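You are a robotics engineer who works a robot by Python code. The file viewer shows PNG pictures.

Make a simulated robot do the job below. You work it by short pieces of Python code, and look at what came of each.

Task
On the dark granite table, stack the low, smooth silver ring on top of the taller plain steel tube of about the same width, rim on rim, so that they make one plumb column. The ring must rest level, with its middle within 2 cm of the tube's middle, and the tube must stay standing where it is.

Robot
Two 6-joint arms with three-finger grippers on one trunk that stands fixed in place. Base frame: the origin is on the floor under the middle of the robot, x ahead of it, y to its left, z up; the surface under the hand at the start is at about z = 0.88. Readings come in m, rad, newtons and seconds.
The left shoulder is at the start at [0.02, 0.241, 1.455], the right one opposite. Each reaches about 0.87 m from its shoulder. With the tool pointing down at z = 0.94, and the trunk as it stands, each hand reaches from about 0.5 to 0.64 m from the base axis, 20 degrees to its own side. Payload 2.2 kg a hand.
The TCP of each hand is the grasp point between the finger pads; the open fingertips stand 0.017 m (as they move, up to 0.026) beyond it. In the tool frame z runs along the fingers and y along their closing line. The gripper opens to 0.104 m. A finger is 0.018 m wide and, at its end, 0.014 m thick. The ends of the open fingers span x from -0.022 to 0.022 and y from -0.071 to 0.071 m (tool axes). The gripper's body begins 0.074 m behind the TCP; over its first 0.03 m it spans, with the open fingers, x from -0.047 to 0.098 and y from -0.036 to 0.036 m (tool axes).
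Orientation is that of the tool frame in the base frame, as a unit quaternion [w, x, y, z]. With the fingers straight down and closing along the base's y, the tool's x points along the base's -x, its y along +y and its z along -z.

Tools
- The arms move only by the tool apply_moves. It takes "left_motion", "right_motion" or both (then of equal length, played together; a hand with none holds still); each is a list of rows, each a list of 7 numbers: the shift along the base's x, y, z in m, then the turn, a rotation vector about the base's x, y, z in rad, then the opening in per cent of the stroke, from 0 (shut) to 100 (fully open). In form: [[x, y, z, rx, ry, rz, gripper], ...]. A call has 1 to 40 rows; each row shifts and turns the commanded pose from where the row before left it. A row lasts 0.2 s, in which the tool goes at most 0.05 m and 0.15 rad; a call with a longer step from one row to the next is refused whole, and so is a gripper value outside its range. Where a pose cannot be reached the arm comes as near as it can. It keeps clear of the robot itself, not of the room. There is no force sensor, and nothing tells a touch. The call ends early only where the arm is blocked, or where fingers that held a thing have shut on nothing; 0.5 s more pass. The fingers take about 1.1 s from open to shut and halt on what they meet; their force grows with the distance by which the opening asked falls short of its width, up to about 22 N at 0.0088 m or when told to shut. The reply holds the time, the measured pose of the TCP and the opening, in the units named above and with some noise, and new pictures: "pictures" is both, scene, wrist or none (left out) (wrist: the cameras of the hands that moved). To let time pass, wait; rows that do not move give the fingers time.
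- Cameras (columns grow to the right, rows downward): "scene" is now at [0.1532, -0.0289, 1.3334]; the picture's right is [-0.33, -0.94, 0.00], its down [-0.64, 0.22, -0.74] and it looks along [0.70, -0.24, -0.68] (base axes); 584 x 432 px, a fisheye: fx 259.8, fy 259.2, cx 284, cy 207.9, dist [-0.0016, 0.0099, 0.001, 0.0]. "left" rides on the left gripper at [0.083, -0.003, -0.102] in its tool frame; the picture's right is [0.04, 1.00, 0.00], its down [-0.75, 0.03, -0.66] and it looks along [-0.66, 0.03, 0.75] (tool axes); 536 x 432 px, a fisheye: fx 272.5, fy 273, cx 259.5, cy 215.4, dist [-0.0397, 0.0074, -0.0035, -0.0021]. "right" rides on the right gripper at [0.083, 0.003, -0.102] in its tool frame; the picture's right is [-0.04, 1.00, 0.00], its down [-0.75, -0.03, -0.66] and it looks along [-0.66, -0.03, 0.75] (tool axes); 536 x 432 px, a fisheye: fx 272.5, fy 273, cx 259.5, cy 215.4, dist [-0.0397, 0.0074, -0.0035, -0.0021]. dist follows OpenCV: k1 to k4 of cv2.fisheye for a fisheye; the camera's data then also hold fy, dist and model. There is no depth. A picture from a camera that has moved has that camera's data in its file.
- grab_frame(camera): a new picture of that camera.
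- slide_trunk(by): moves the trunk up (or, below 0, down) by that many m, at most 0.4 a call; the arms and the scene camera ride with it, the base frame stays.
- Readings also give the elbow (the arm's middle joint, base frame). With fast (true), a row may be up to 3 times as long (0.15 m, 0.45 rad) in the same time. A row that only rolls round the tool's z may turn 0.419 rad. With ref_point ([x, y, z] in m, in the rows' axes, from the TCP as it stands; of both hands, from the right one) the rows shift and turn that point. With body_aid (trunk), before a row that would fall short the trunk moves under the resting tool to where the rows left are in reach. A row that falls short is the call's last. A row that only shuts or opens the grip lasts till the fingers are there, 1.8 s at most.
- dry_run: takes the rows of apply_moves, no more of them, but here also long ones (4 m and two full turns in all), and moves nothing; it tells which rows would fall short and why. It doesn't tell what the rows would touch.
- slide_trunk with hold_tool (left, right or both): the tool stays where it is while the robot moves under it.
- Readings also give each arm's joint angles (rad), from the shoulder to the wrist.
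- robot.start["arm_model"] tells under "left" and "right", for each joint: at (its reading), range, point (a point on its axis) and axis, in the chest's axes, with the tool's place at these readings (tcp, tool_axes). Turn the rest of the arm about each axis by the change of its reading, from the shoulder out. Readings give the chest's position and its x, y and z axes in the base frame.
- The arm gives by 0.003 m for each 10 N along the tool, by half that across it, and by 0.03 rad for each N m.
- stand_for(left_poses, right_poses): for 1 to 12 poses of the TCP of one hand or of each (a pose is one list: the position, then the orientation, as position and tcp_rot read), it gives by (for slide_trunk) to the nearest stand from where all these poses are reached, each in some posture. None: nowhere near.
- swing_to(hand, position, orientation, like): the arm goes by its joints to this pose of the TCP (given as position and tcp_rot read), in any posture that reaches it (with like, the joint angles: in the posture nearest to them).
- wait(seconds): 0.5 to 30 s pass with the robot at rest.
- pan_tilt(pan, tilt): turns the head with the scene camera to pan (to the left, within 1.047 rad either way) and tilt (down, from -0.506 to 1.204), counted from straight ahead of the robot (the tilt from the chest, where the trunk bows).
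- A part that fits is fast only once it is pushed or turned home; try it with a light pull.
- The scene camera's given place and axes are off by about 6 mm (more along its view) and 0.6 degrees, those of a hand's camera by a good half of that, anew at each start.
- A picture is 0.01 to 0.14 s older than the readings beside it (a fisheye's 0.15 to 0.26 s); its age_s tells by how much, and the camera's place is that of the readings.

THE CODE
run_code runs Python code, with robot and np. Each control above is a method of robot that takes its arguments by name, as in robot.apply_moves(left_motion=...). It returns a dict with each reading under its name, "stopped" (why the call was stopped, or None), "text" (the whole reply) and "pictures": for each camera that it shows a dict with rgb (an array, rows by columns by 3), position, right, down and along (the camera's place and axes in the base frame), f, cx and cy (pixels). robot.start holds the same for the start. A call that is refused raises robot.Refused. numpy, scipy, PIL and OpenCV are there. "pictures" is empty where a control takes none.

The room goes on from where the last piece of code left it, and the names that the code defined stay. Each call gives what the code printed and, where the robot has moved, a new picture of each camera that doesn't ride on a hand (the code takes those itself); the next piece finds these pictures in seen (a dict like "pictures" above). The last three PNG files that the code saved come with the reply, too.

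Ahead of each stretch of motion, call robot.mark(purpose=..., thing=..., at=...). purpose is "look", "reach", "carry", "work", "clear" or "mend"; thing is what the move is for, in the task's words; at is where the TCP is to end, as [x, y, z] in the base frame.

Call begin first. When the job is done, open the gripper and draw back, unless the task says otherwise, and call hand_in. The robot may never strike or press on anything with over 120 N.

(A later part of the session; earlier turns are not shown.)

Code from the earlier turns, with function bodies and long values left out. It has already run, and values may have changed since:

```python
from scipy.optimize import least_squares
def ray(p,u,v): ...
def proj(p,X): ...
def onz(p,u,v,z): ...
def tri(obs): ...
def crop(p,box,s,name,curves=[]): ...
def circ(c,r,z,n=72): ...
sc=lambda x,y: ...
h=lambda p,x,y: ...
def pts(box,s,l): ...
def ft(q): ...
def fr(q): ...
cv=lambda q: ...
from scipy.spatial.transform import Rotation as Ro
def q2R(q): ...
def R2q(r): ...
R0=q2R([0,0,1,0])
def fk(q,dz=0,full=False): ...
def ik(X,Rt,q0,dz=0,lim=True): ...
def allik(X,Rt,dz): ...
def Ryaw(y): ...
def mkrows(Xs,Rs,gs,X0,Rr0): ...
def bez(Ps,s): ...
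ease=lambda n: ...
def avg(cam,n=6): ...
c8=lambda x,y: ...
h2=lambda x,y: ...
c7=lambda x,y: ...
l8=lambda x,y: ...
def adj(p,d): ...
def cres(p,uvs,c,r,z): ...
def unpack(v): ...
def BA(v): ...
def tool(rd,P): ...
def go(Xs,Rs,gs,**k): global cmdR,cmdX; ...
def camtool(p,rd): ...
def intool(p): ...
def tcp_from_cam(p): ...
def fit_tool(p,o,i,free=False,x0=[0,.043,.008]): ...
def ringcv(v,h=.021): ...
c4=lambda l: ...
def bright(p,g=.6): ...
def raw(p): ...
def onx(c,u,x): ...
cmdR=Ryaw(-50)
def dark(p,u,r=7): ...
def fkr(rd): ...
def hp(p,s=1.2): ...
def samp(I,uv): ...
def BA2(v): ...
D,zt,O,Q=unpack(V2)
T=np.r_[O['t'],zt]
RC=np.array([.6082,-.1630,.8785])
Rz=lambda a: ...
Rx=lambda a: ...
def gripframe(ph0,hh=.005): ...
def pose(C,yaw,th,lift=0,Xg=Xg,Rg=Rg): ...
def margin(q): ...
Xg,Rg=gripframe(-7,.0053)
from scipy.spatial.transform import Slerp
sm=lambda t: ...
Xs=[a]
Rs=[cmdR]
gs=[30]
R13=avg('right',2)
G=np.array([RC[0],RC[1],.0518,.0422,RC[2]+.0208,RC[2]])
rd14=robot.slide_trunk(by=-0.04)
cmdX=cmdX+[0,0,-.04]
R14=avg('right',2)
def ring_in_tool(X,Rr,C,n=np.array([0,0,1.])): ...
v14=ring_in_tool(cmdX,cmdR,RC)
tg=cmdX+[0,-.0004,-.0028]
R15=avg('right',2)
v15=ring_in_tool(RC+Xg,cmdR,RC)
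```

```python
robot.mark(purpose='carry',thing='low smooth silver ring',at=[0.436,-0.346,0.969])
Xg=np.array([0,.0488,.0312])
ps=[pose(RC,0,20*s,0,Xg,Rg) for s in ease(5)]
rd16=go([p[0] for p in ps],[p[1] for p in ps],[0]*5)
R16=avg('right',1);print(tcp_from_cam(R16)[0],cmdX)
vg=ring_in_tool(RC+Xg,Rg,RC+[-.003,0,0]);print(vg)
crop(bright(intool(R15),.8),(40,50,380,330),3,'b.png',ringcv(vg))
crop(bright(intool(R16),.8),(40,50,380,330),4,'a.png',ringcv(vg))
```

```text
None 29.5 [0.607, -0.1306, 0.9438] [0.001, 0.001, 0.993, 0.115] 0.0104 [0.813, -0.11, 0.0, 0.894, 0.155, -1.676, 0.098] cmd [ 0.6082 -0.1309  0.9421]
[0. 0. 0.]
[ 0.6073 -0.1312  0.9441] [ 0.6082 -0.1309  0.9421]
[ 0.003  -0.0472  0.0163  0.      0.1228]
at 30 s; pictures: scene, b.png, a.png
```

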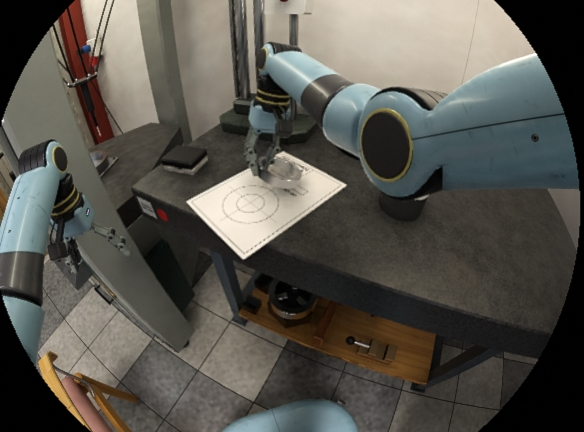

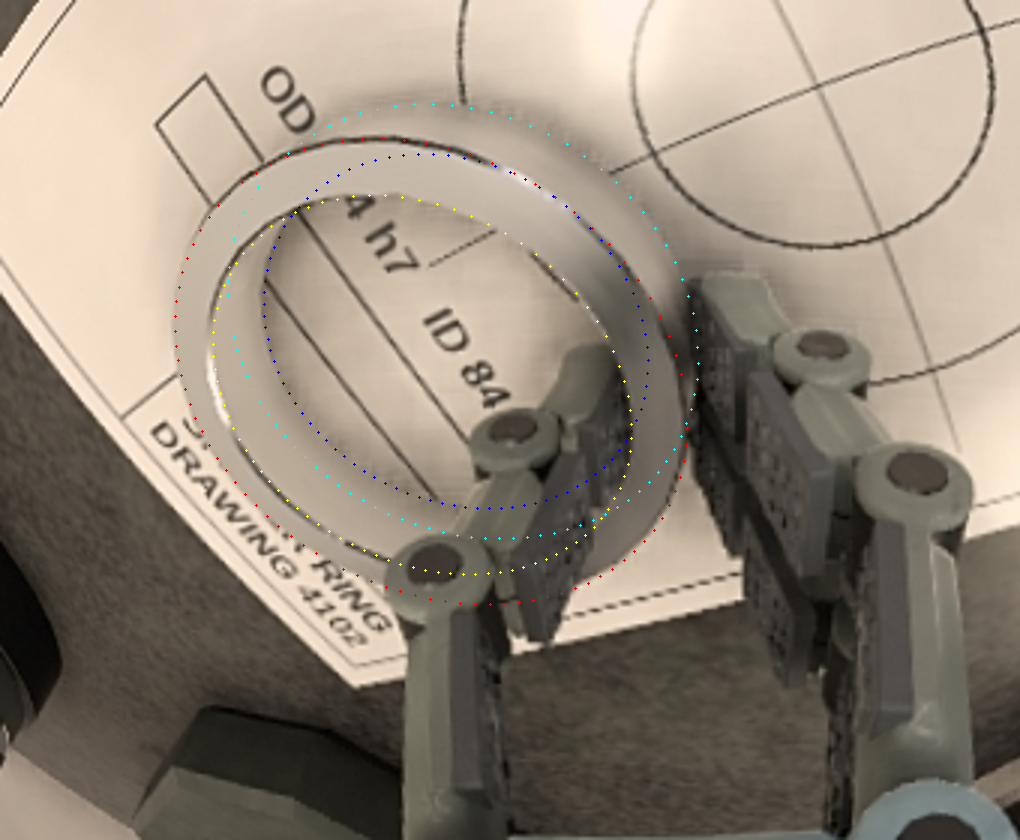

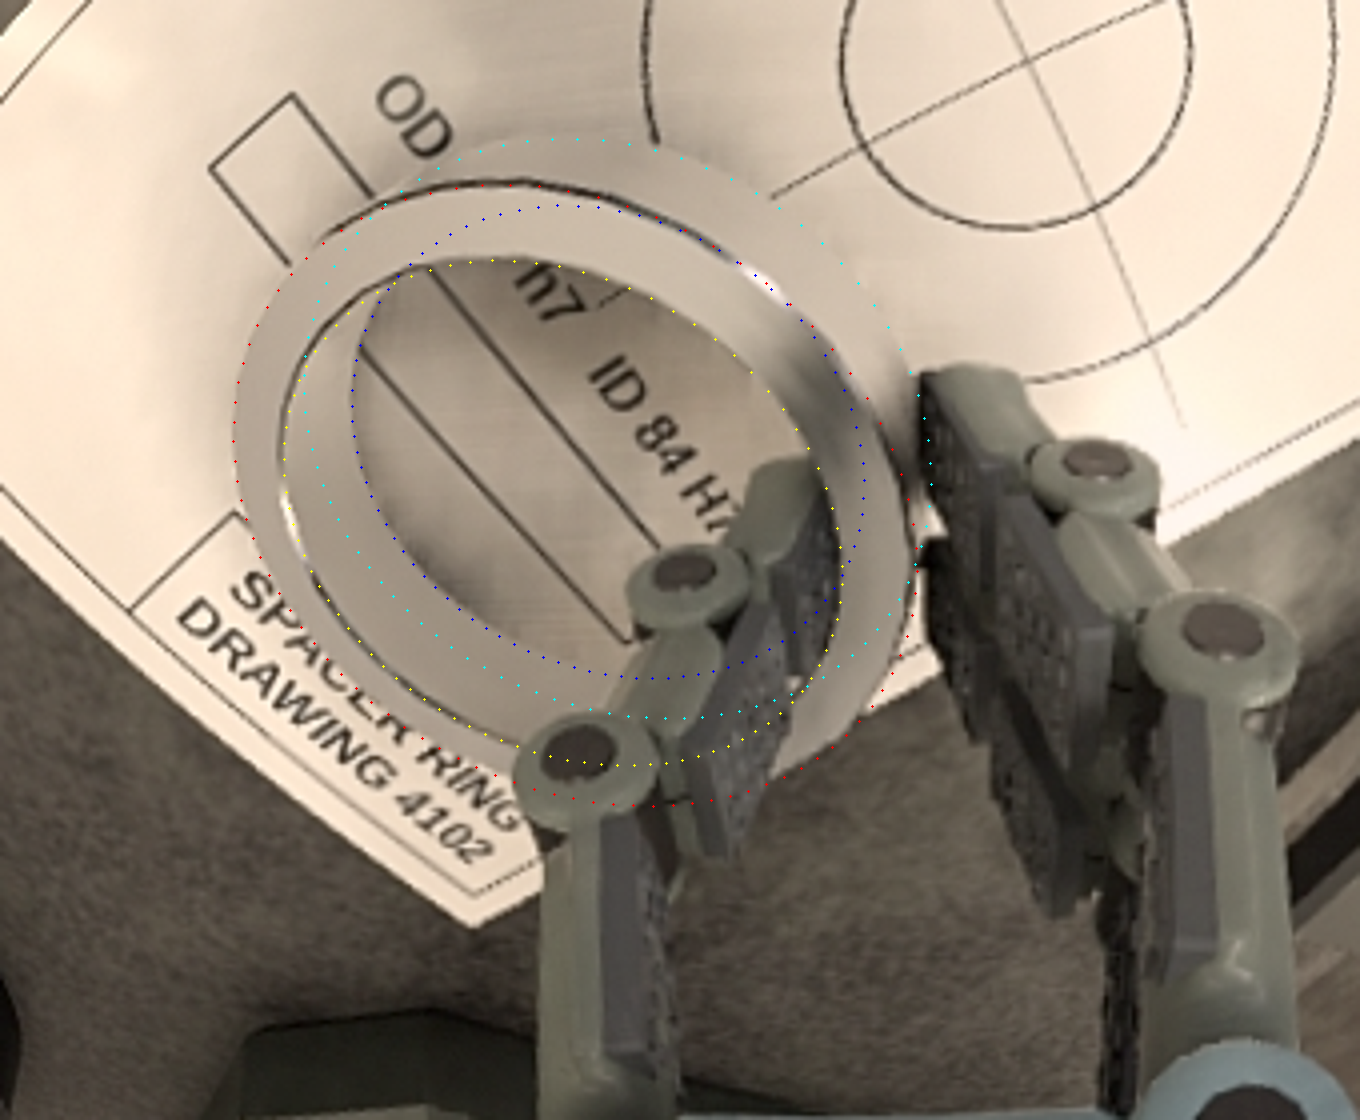

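```python
n=9
ps=[pose(RC,0,20+35*sm(k/(n-1)),-.001*sm(k/2)+.009*sm((k-5)/4),Xg,Rg) for k in range(1,n+1)]
rd17=go([p[0] for p in ps],[p[1] for p in ps],[0]*n)
R17=avg('right',1);print(tcp_from_cam(R17)[0],cmdX)
crop(bright(intool(R17),.8),(40,50,380,330),4,'a.png',ringcv(vg))
crop(R17,(0,0,536,432),2,'b.png',cv(T))
```

```text
None 31.7 [0.6077, -0.1815, 0.9867] [0.0, 0.001, 0.913, 0.407] 0.0104 [0.831, 0.166, 0.0, 0.784, 0.951, -1.681, -0.047] cmd [ 0.6082 -0.1825  0.9866]
[0. 0. 0.]
[ 0.6073 -0.1835  0.9862] [ 0.6082 -0.1825  0.9866]
at 32 s; pictures: scene, a.png, b.png
```

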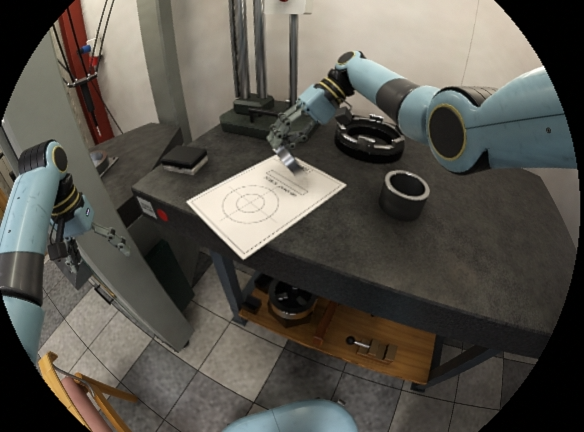

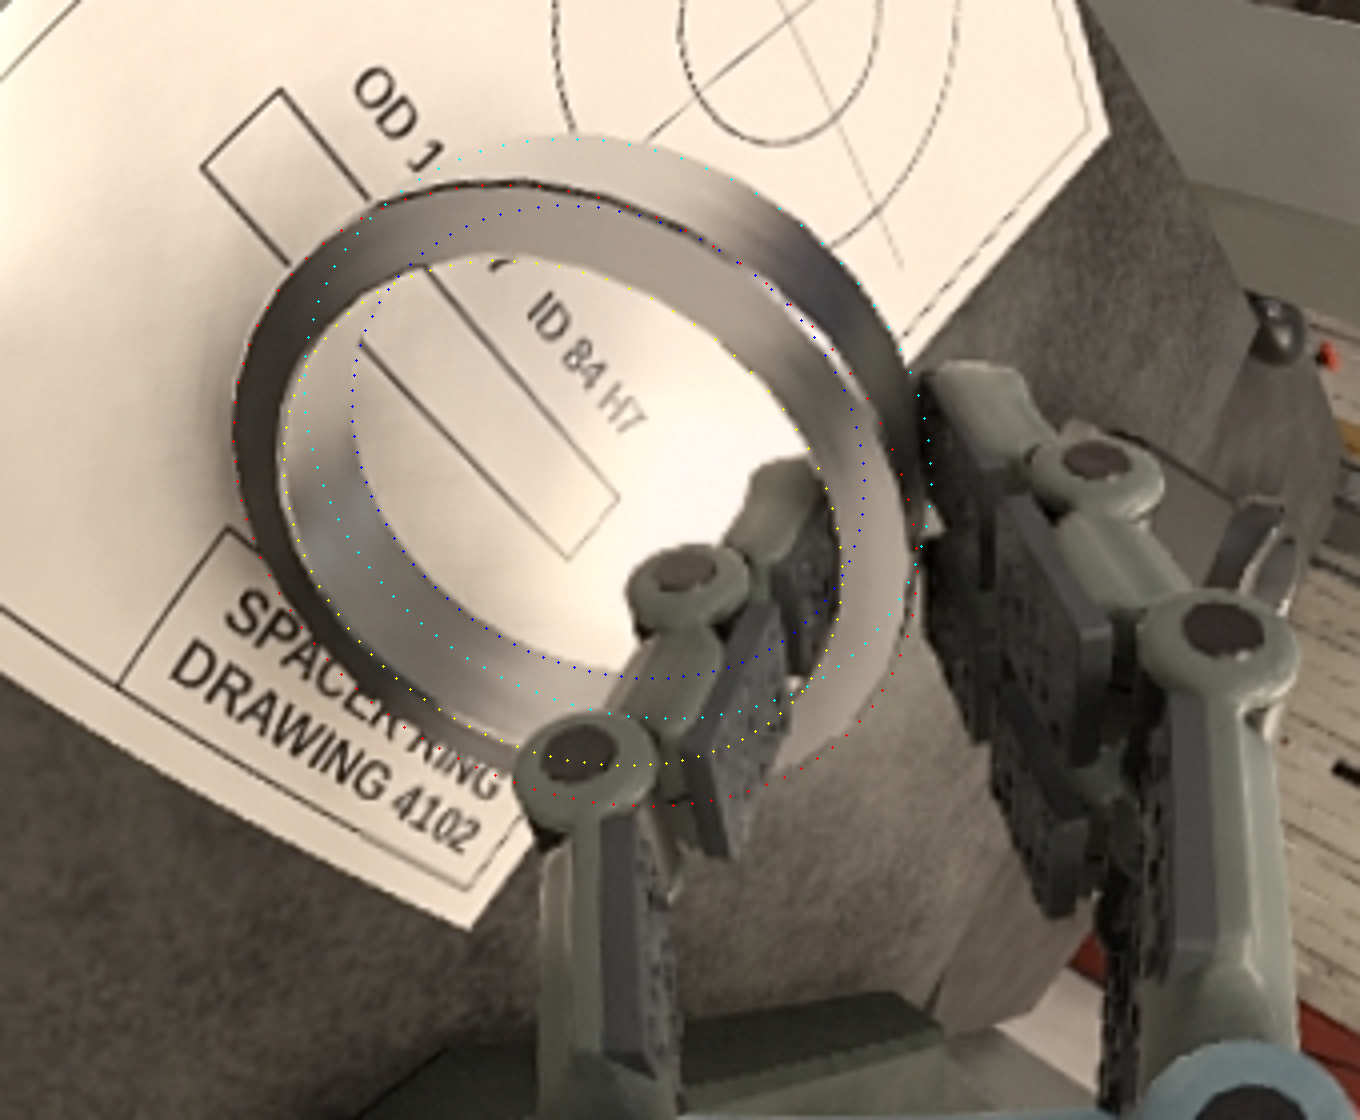

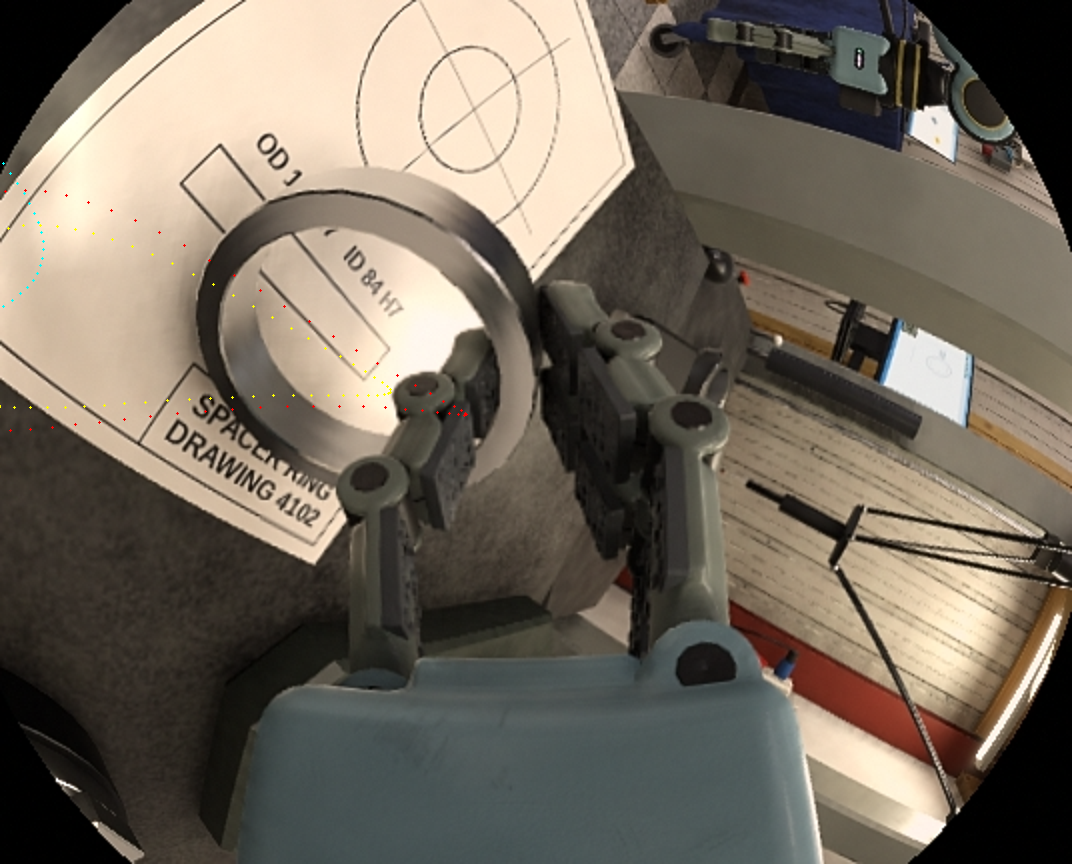

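```python
TC=np.array([.437,-.395,.938])
Xt,Rt_=pose(TC+[.003,.007,0],0,55,.014,Xg,Rg)
q=np.array(rd17['right_joint angles']);a=cmdX+[0,0,.09]
ms=[]
for s_ in np.linspace(0,1,9):
    q,e=ik(a+(Xt-a)*s_,Rt_.as_matrix(),q,-.01,False);ms.append(margin(q));print(np.round(q,2))
print(Xt,np.round(ms,2))
if min(ms)>.02:
    rd18=robot.slide_trunk(by=0.09);print(rd18['stopped'],rd18['right_position'],rd18['right_gripper_width'],rd18['chest position'])
    cmdX=a
    R18=avg('right',1);print(tcp_from_cam(R18)[0],cmdX)
    crop(bright(intool(R18),.8),(40,50,380,330),3,'a.png',ringcv(vg))
    Xs=[bez([a,np.r_[(a[:2]+Xt[:2])/2,a[2]-.005],Xt],s) for s in ease(12)]
    print(robot.dry_run(right_motion=mkrows(Xs,[cmdR]*12,[0]*12,cmdX,cmdR))['text'])
```

```text
[ 0.85  0.17  0.    0.74  0.95 -1.68 -0.07]
[ 0.76  0.23  0.    0.87  1.   -1.73 -0.04]
[ 0.69  0.29  0.    0.96  1.06 -1.76 -0.03]
[ 0.63  0.35  0.    1.04  1.13 -1.78 -0.03]
[ 0.57  0.42  0.    1.09  1.2  -1.79 -0.04]
[ 0.51  0.49  0.    1.13  1.27 -1.8  -0.05]
[ 0.46  0.57  0.    1.15  1.34 -1.8  -0.08]
[ 0.4   0.64  0.    1.16  1.41 -1.79 -0.12]
[ 0.35  0.71  0.    1.15  1.48 -1.79 -0.16]
[ 0.44   -0.4075  1.0521] [0.33 0.28 0.25 0.23 0.21 0.21 0.21 0.22 0.22]
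None [0.6086, -0.1805, 1.0755] 0.0104 [0.0022, -0.0003, 1.4435]
[0. 0. 0.]
[ 0.6071 -0.1826  1.0767] [ 0.6082 -0.1825  1.0766]
every row is in reach
at 33 s; pictures: scene, a.png
```

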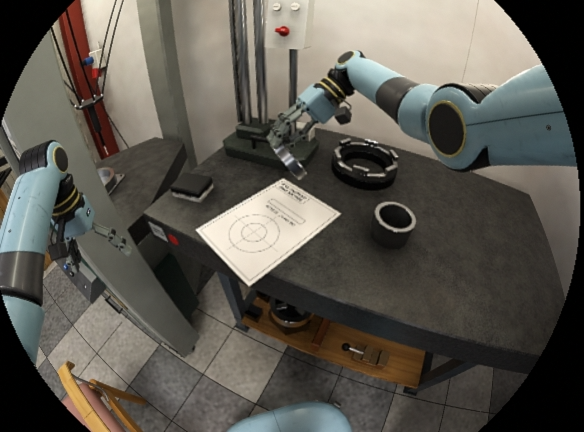

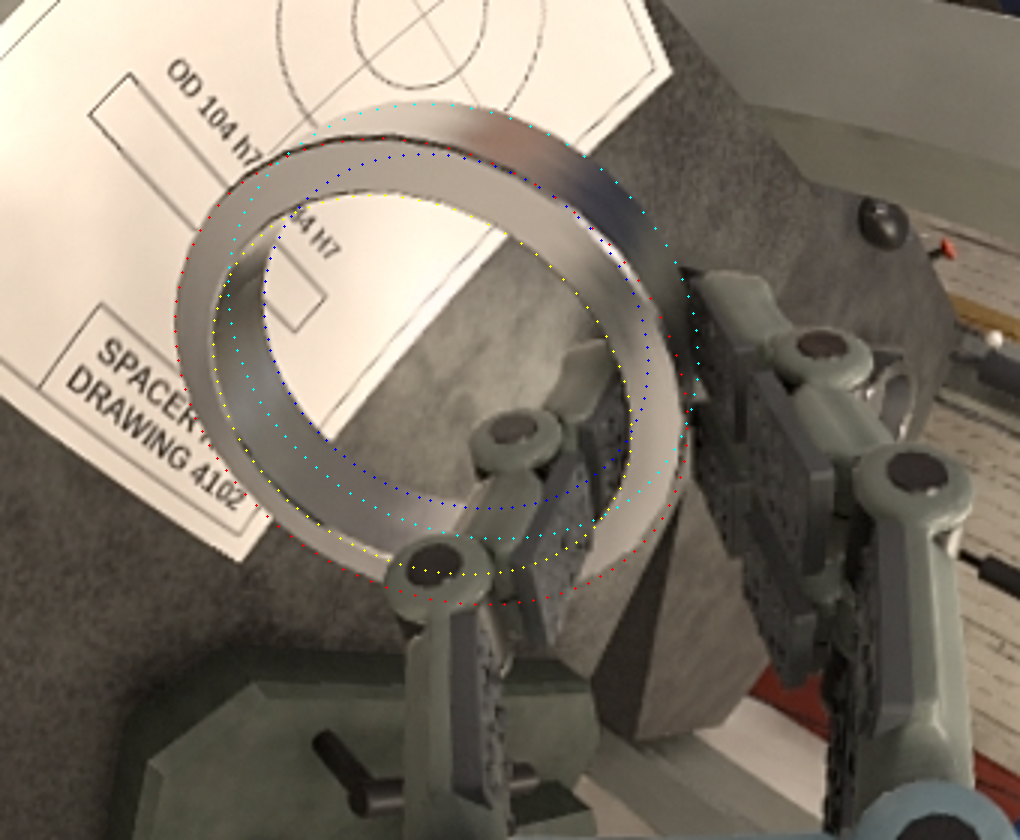

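```python
rd19=go(Xs,[cmdR]*12,[0]*12)
R19=avg('right',1);print(tcp_from_cam(R19)[0],cmdX)
S19=avg('scene',1)
Tm=np.array([TC[0],TC[1],.0494,.0392,TC[2],TC[2]-.06])
def tool2world(cvs,X,Rr): return [(X+Rr.apply(P),c) for P,c in cvs]
x19,r19=tcp_from_cam(R19)
crop(bright(R19,.8),(40,20,380,300),4,'a.png',cv(Tm)+tool2world(ringcv(vg),x19,r19))
crop(bright(adj(S19,D['s']),.8),(345,140,465,260),8,'b.png',cv(Tm)+tool2world(ringcv(vg),x19,r19))
```

```text
None 36.2 [0.4392, -0.4077, 1.0545] [0.001, 0.002, 0.913, 0.407] 0.0104 [0.34, 0.716, 0.0, 1.176, 1.496, -1.778, -0.145] cmd [ 0.44   -0.4075  1.0521]
[0. 0. 0.]
[ 0.4384 -0.4076  1.0546] [ 0.44   -0.4075  1.0521]
[0. 0. 0.]
at 36 s; pictures: scene, a.png, b.png
```

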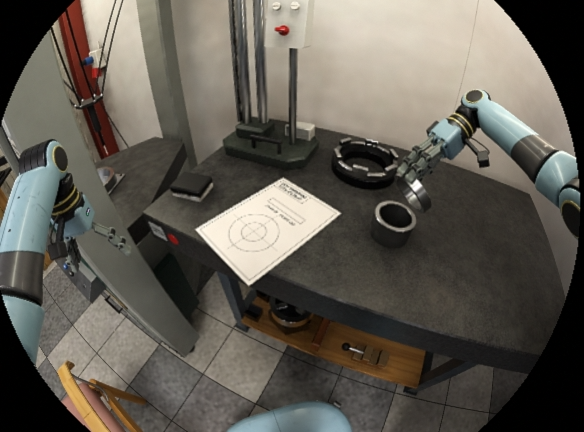

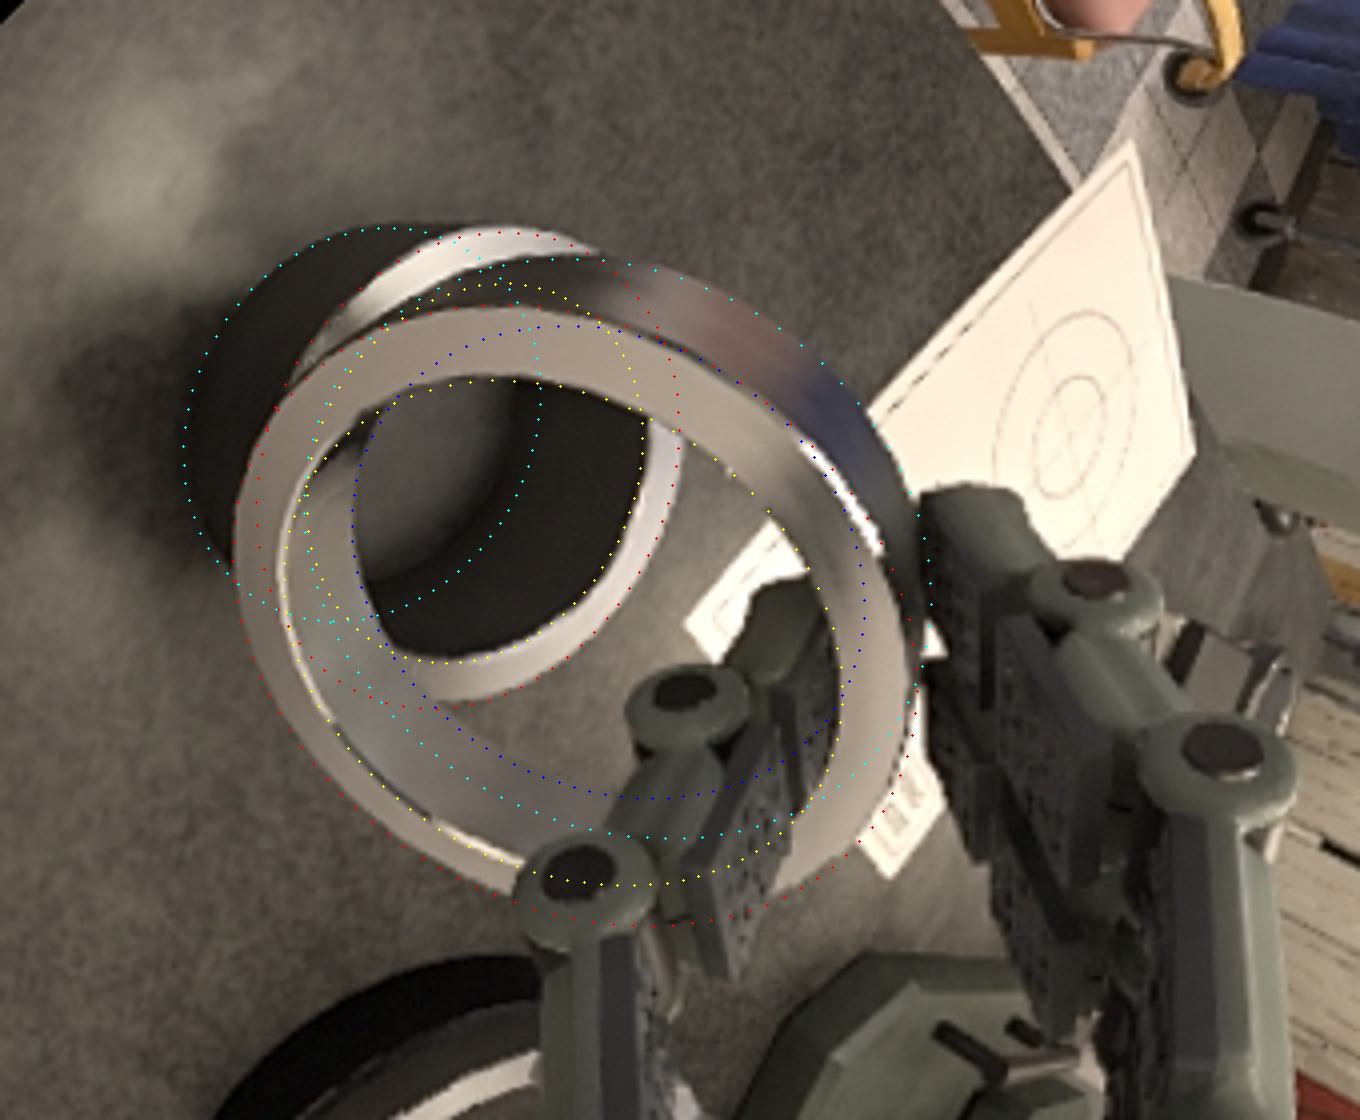

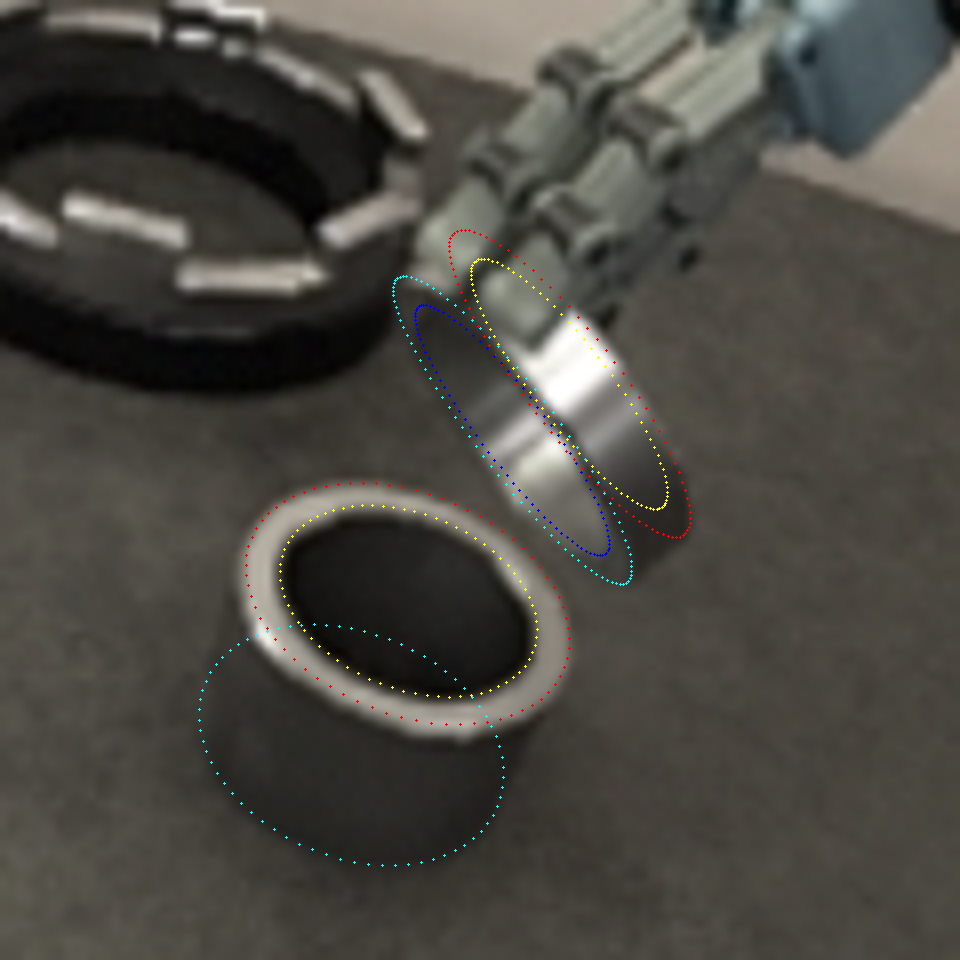

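```python
k4=lambda l:pts((40,20),4,l)
t_o=k4([(335,312),(385,267),(440,238),(500,226),(550,231),(590,247),(683,450),(668,520),(632,590),(580,650),(520,688),(460,702)])
t_i=k4([(649,425),(640,490),(608,565),(555,622),(495,652),(430,658)])
t_b=k4([(400,223),(330,238),(255,290),(205,360),(190,480),(215,548)])
f=lambda q:cres(R19,t_o,q[:2],.0494,q[2])+cres(R19,t_i,q[:2],.0392,q[2])+list(.5*np.array(cres(R19,t_b,q[:2],.0497,q[2]-.06)))
s=least_squares(f,TC,x_scale=1e-3);print(s.x,np.round(s.fun,1));TCv=s.x
g_o=k4([(234,530),(255,440),(310,365),(390,320),(490,303),(600,320),(700,362),(790,430),(860,520),(905,630),(910,740),(875,820),(300,745),(400,840)])
g_i=k4([(278,560),(300,470),(360,408),(420,383),(500,374),(590,391),(680,432),(760,500),(815,590),(838,680),(825,770),(300,680),(360,770),(450,835)])
vf=fit_tool(R19,g_o,g_i,True,vg[:3]);print(vf,vg)
print('tcp cam',x19,'read',rd19['right_position'],'fk',fkr(rd19),'cmd',cmdX,(r19*cmdR.inv()).as_rotvec())
TCc=TCv+cmdX-x19;print('tube in commanded frame',TCc)
low=(cmdX+cmdR.apply(ringcv(vf[0],.0215)[2][0]));print('low edge',low[np.argmin(low[:,2])])
```

```text
[ 0.436  -0.394   0.9392] [ 0.1  0.2  0.3  0.2  0.  -0.3 -0.2  0.1  0.1  0.4  0.3 -0.5  0.1 -0.3  0.1  0.1 -0.1  0.2 -0.1 -0.4 -0.5 -0.1 -0.2 -0.2]
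(array([ 0.0042, -0.0476,  0.0152,  0.0061,  0.138 ]), np.float64(0.4926715585342575)) [ 0.003  -0.0472  0.0163  0.      0.1228]
tcp cam [ 0.4384 -0.4076  1.0546] read [0.4392, -0.4077, 1.0545] fk [ 0.438  -0.4078  1.0546] cmd [ 0.44   -0.4075  1.0521] [ 0.0006 -0.0029 -0.0029]
tube in commanded frame [ 0.4376 -0.3939  0.9366]
low edge [ 0.4375 -0.4393  0.9516]
at 36 s; pictures: none, as the robot has not moved
```

```python
Cc=TCc+[.0037,0,.0004];C0=TC+[.003,.007,.014];n=13;ps=[]
for k in range(1,n+1):
    th=55-50*sm((k-1.5)/(n-1.5));off=.007*sm(th/40)+.001*sm(th/5)*(1-sm(th/40))
    C1=Cc+[0,off,0];ps.append(pose(C0+(C1-C0)*sm(k/4),0,th,0,Xg,Rg))
Xs=[p[0] for p in ps];Rs=[p[1] for p in ps]
pe=pose(Cc,0,-.4,0,Xg,Rg)
rows=mkrows(Xs+[pe[0],pe[0]+[0,0,.035]],Rs+[pe[1]]*2,[0]*(n+2),cmdX,cmdR)
d=robot.dry_run(right_motion=rows)['text'];print(d,max(np.linalg.norm(r[3:6]) for r in rows))
assert 'every row' in d
rd20=go(Xs,Rs,[0]*n)
R20=avg('right',1);x20,r20=tcp_from_cam(R20);print(x20,fkr(rd20),cmdX)
S20=avg('scene',1)
Tm=np.array([TCv[0],TCv[1],.0494,.0392,TCv[2],TCv[2]-.06])
crop(bright(R20,.7),(40,20,380,300),4,'a.png',[(P,'lime') for P,c_ in cv(Tm)]+[(circ(Tm[:2],.039,Tm[5]),'lime')]+tool2world(ringcv(vf[0]),x20,r20))
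crop(bright(adj(S20,D['s']),.8),(345,150,445,260),9,'b.png')
```

```text
every row is in reach 0.11855080283673756
None 39.4 [0.4406, -0.3465, 0.9781] [0.002, 0.001, 1.0, -0.017] 0.0104 [0.236, 0.278, 0.0, 1.62, 0.246, -1.848, 0.005] cmd [ 0.4413 -0.347   0.9768]
[0. 0. 0.]
[ 0.4401 -0.3468  0.9774] [ 0.4399 -0.3474  0.9781] [ 0.4413 -0.347   0.9768]
[0. 0. 0.]
at 39 s; pictures: scene, a.png, b.png
```

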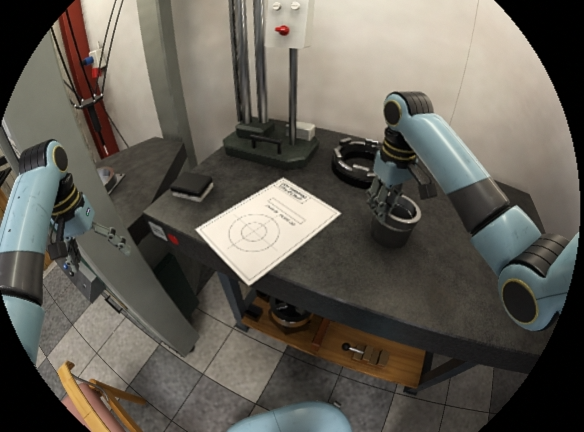

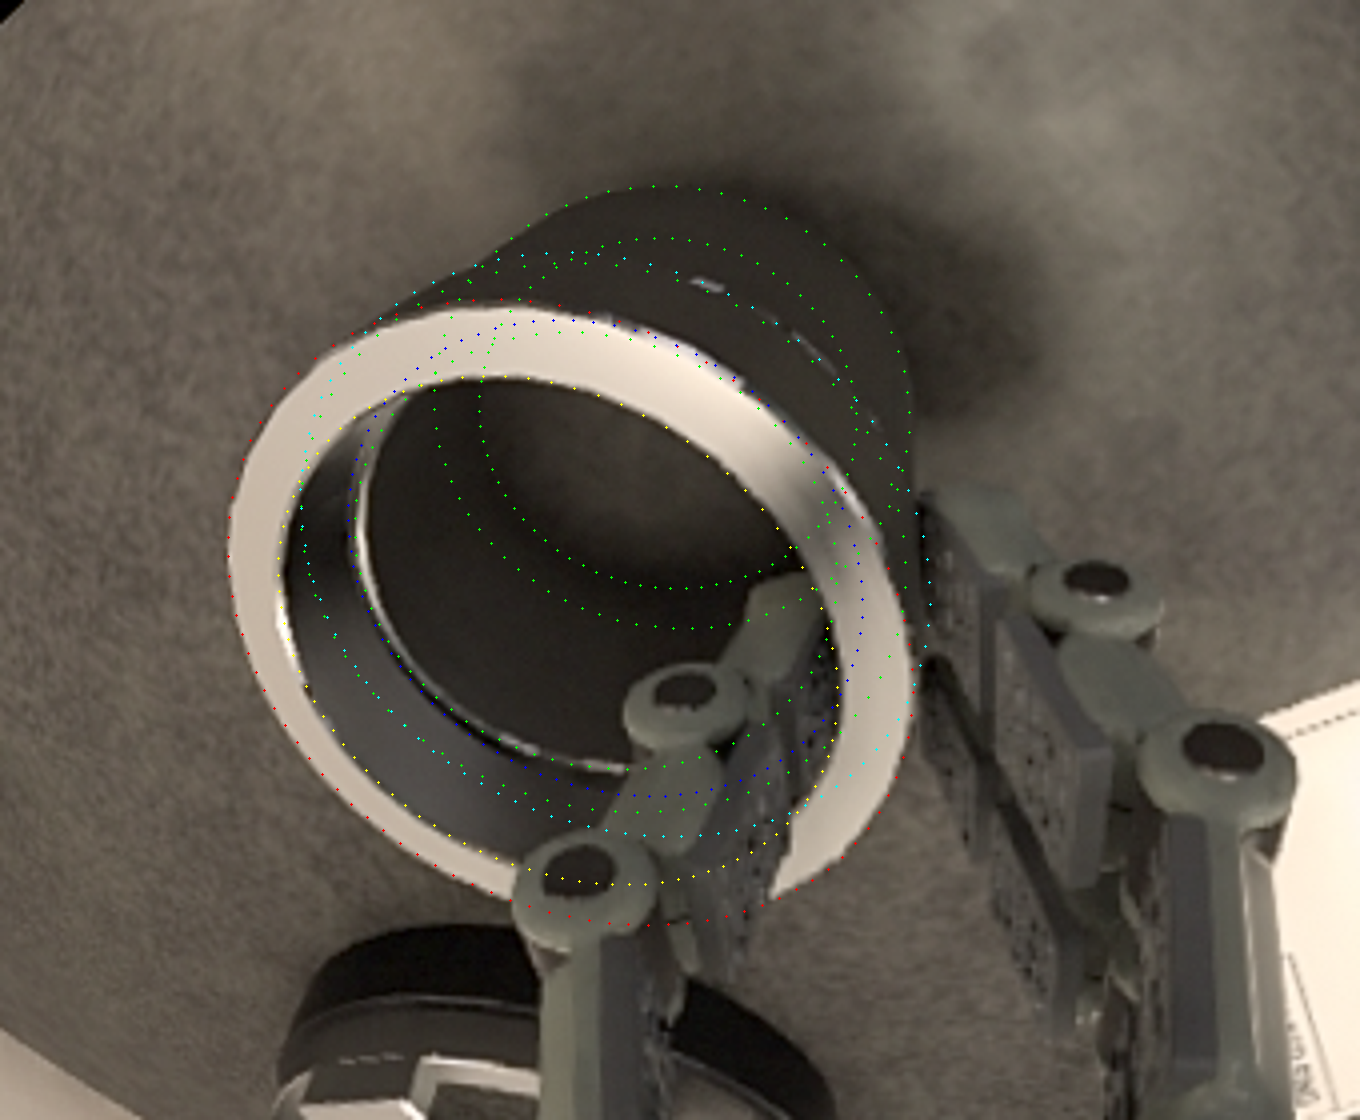

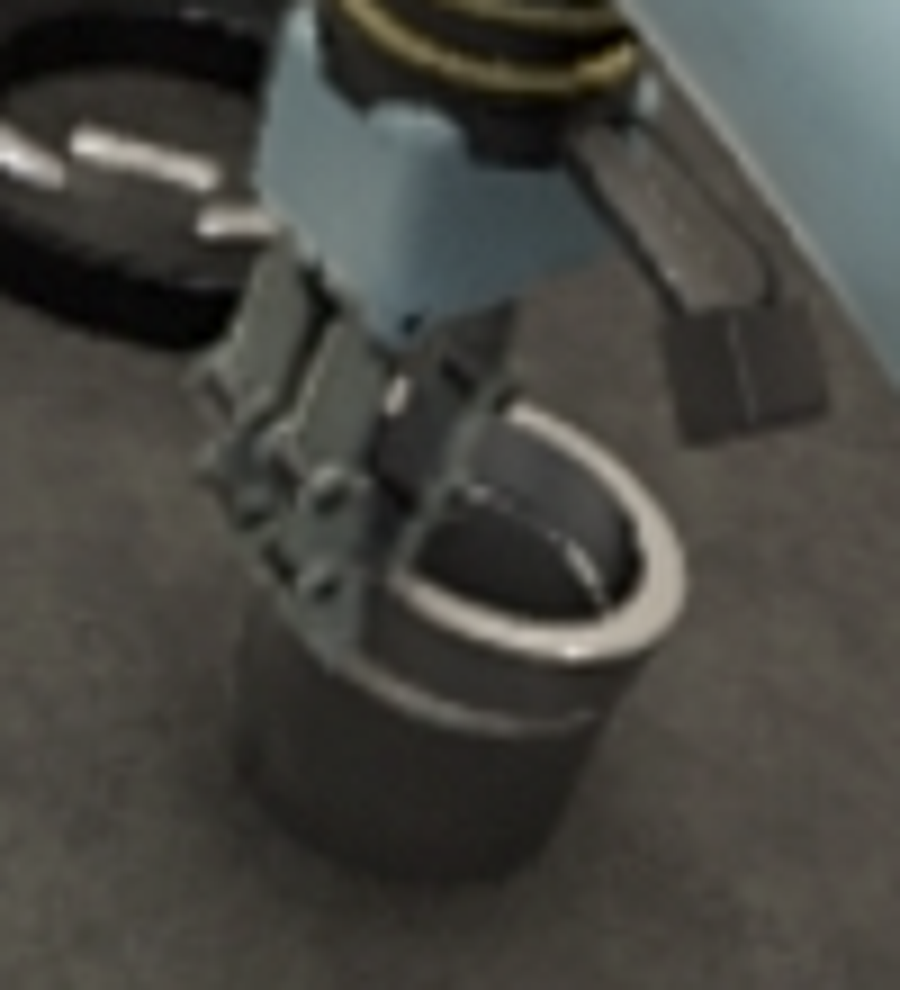

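```python
ps=[pose(Cc+[0,.001-.0003*s,0],0,5-5*s,0,Xg,Rg) for s in ease(3)]
rd21=go([p[0] for p in ps],[p[1] for p in ps],[0]*3)
R21=avg('right',1)
assert rd21['stopped'] is None and rd21['right_position'][2]<.9725
robot.mark(purpose='clear',thing='low smooth silver ring',at=[0.42,-0.48,1.09])
rd22=go([cmdX],[cmdR],[32])
R22=avg('right',2);x22,r22=tcp_from_cam(R22);print(x22,fkr(rd22),cmdX)
crop(bright(intool(R21),.7),(40,20,380,300),3,'b.png',ringcv(vf[0]))
crop(bright(intool(R22),.7),(40,20,380,300),4,'a.png',ringcv(vf[0]))
```

```text
None 40.4 [0.4411, -0.345, 0.9689] [0.002, 0.001, 0.998, -0.06] 0.0104 [0.234, 0.216, 0.0, 1.609, 0.094, -1.834, -0.023] cmd [ 0.4413 -0.3444  0.9682]
[0. 0. 0.]
None 41.3 [0.4406, -0.3436, 0.9683] [0.001, 0.001, 0.998, -0.06] 0.033 [0.232, 0.216, 0.0, 1.609, 0.094, -1.834, -0.021] cmd [ 0.4413 -0.3444  0.9682]
[0. 0. 0.]
[ 0.4392 -0.343   0.9685] [ 0.4402 -0.3445  0.9694] [ 0.4413 -0.3444  0.9682]
at 41 s; pictures: scene, b.png, a.png
```

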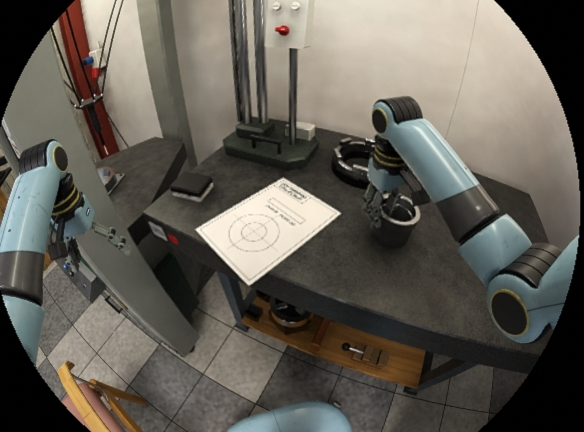

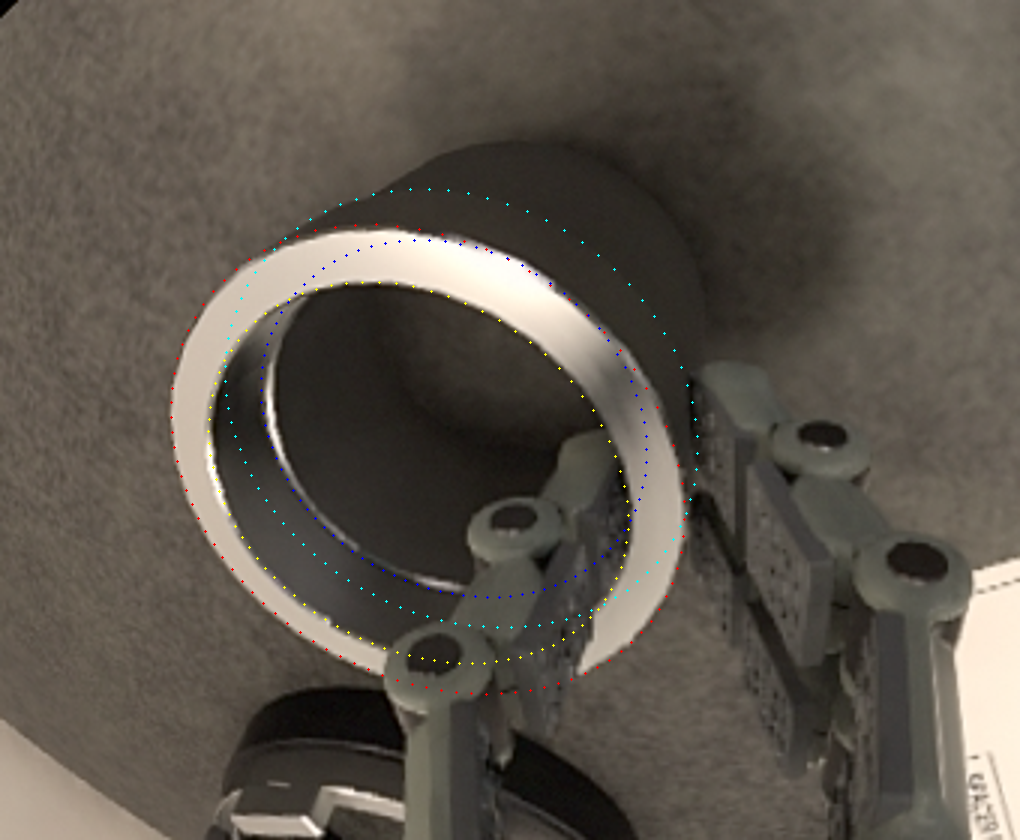

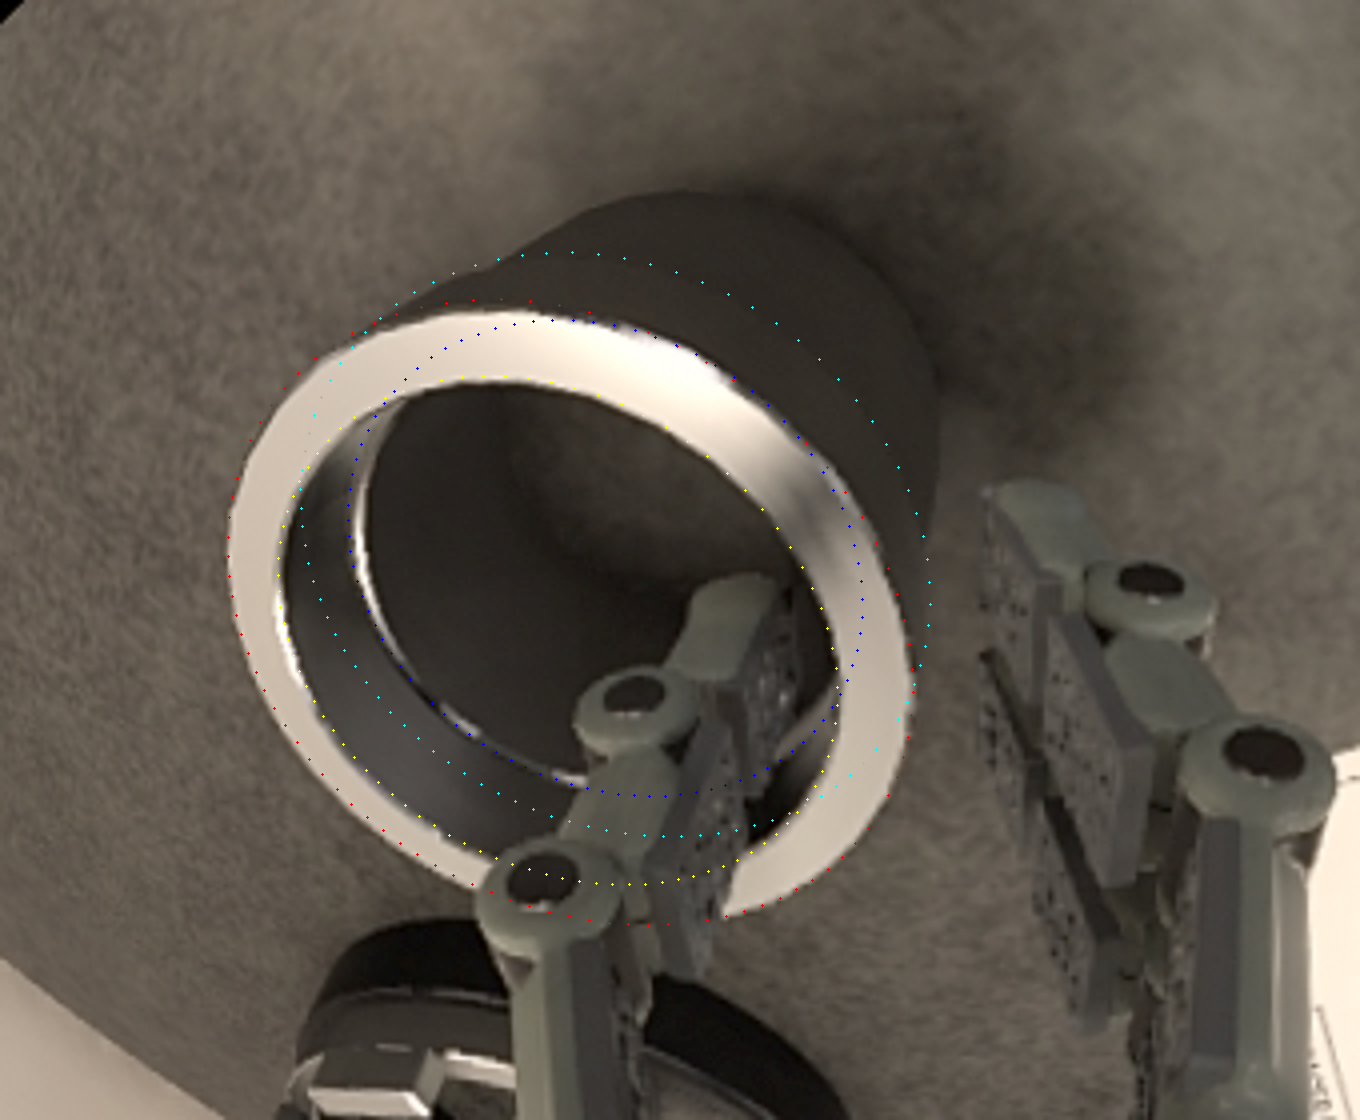

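```python
a=cmdX.copy();end=np.array([.42,-.49,1.085]);ss=ease(11)
Xs=[bez([a,a+[0,0,.075],a+[.01,-.03,.07],end],s) for s in ss]
sl=Slerp([0,1],Ro.concatenate([cmdR,Ro.from_euler('y',-6,degrees=True)*R0]))
Rs=[sl(sm((s-.15)/.85)) for s in ss];gs=[32+68*sm((s-.3)/.7) for s in ss]
d=robot.dry_run(right_motion=mkrows(Xs,Rs,gs,cmdX,cmdR))['text'];print(d,np.array(Xs)[:5]-a)
assert 'every row' in d
rd23=go(Xs,Rs,gs)
R23=avg('right',3);S23=avg('scene',3)
Gm=np.array([TCv[0],TCv[1],.0518,.0422,TCv[2]+.0215,TCv[2]])
crop(bright(R23,.7),(250,60,480,290),5,'a.png',cv(Gm)+[(circ(Tm[:2],.0497,Tm[5]),'lime')])
crop(bright(S23,.8),(345,170,445,270),9,'b.png')
```

```text
every row is in reach [[ 0.     -0.      0.0045]
 [ 0.0002 -0.0006  0.0164]
 [ 0.0006 -0.003   0.0324]
 [ 0.0013 -0.0091  0.0486]
 [ 0.0015 -0.0209  0.0627]]
None 44.0 [0.4209, -0.4904, 1.0857] [0.053, 0.0, 0.999, 0.0] 0.104 [0.164, 0.883, 0.0, 1.731, 0.899, -1.726, 0.126] cmd [ 0.42  -0.49   1.085]
[0. 0. 0.]
[0. 0. 0.]
at 44 s; pictures: scene, a.png, b.png
```

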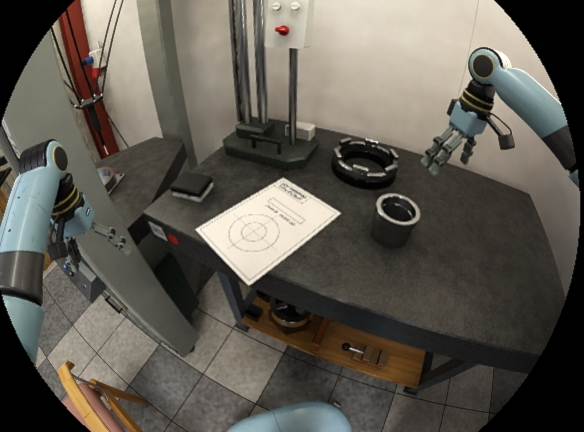

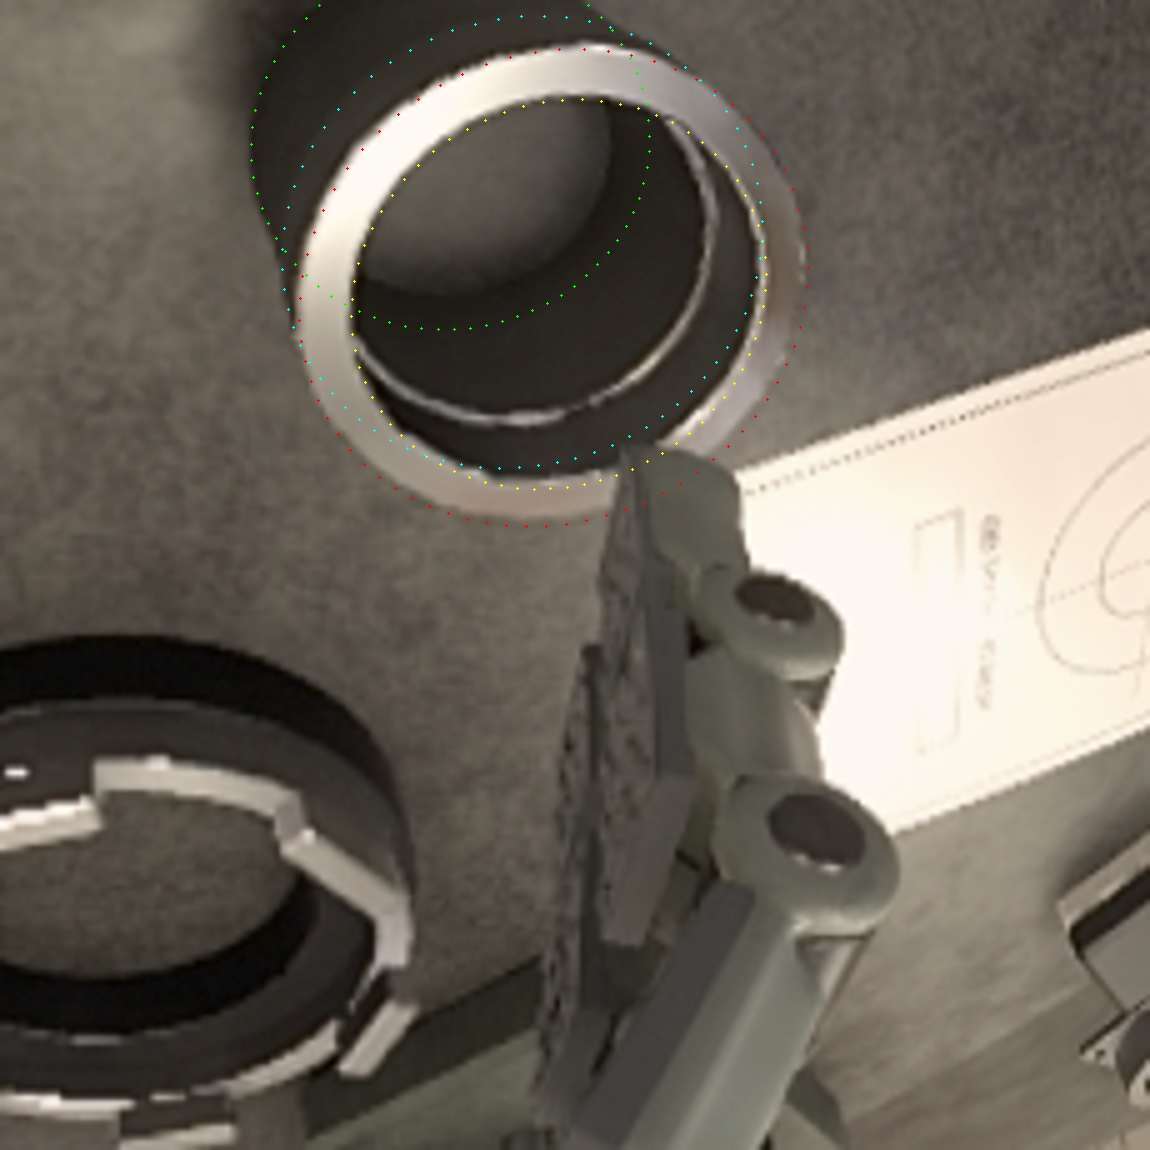

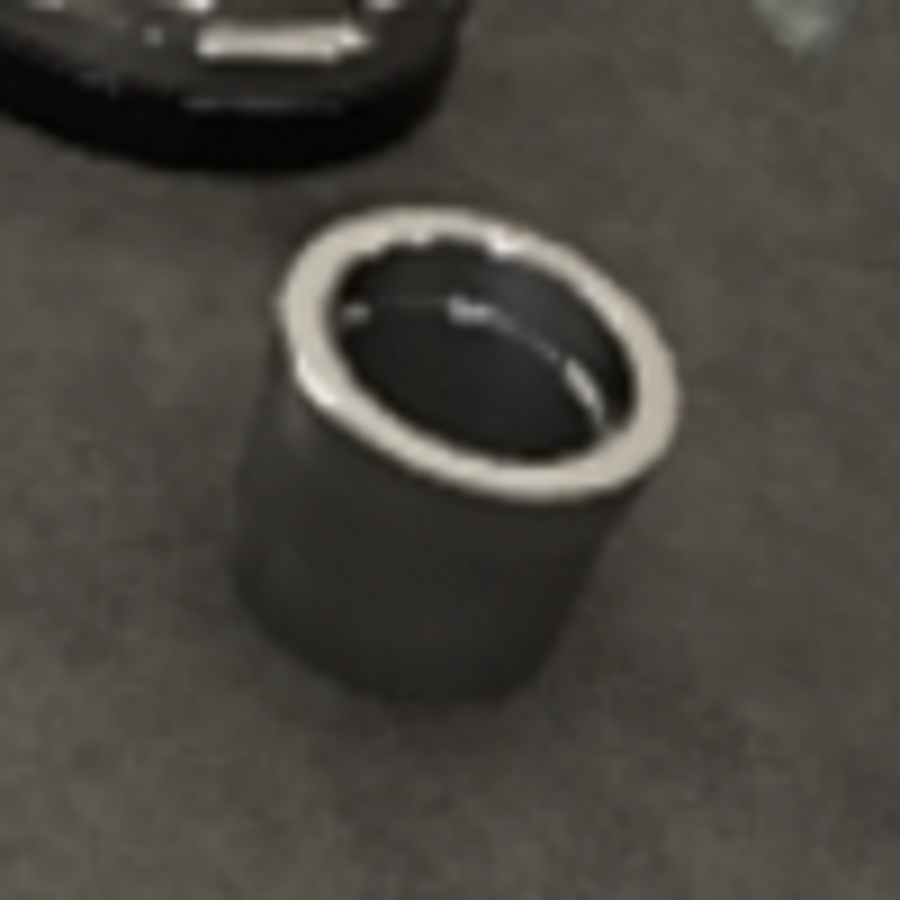

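Request:
hand_in()

```text
Handed in.
```

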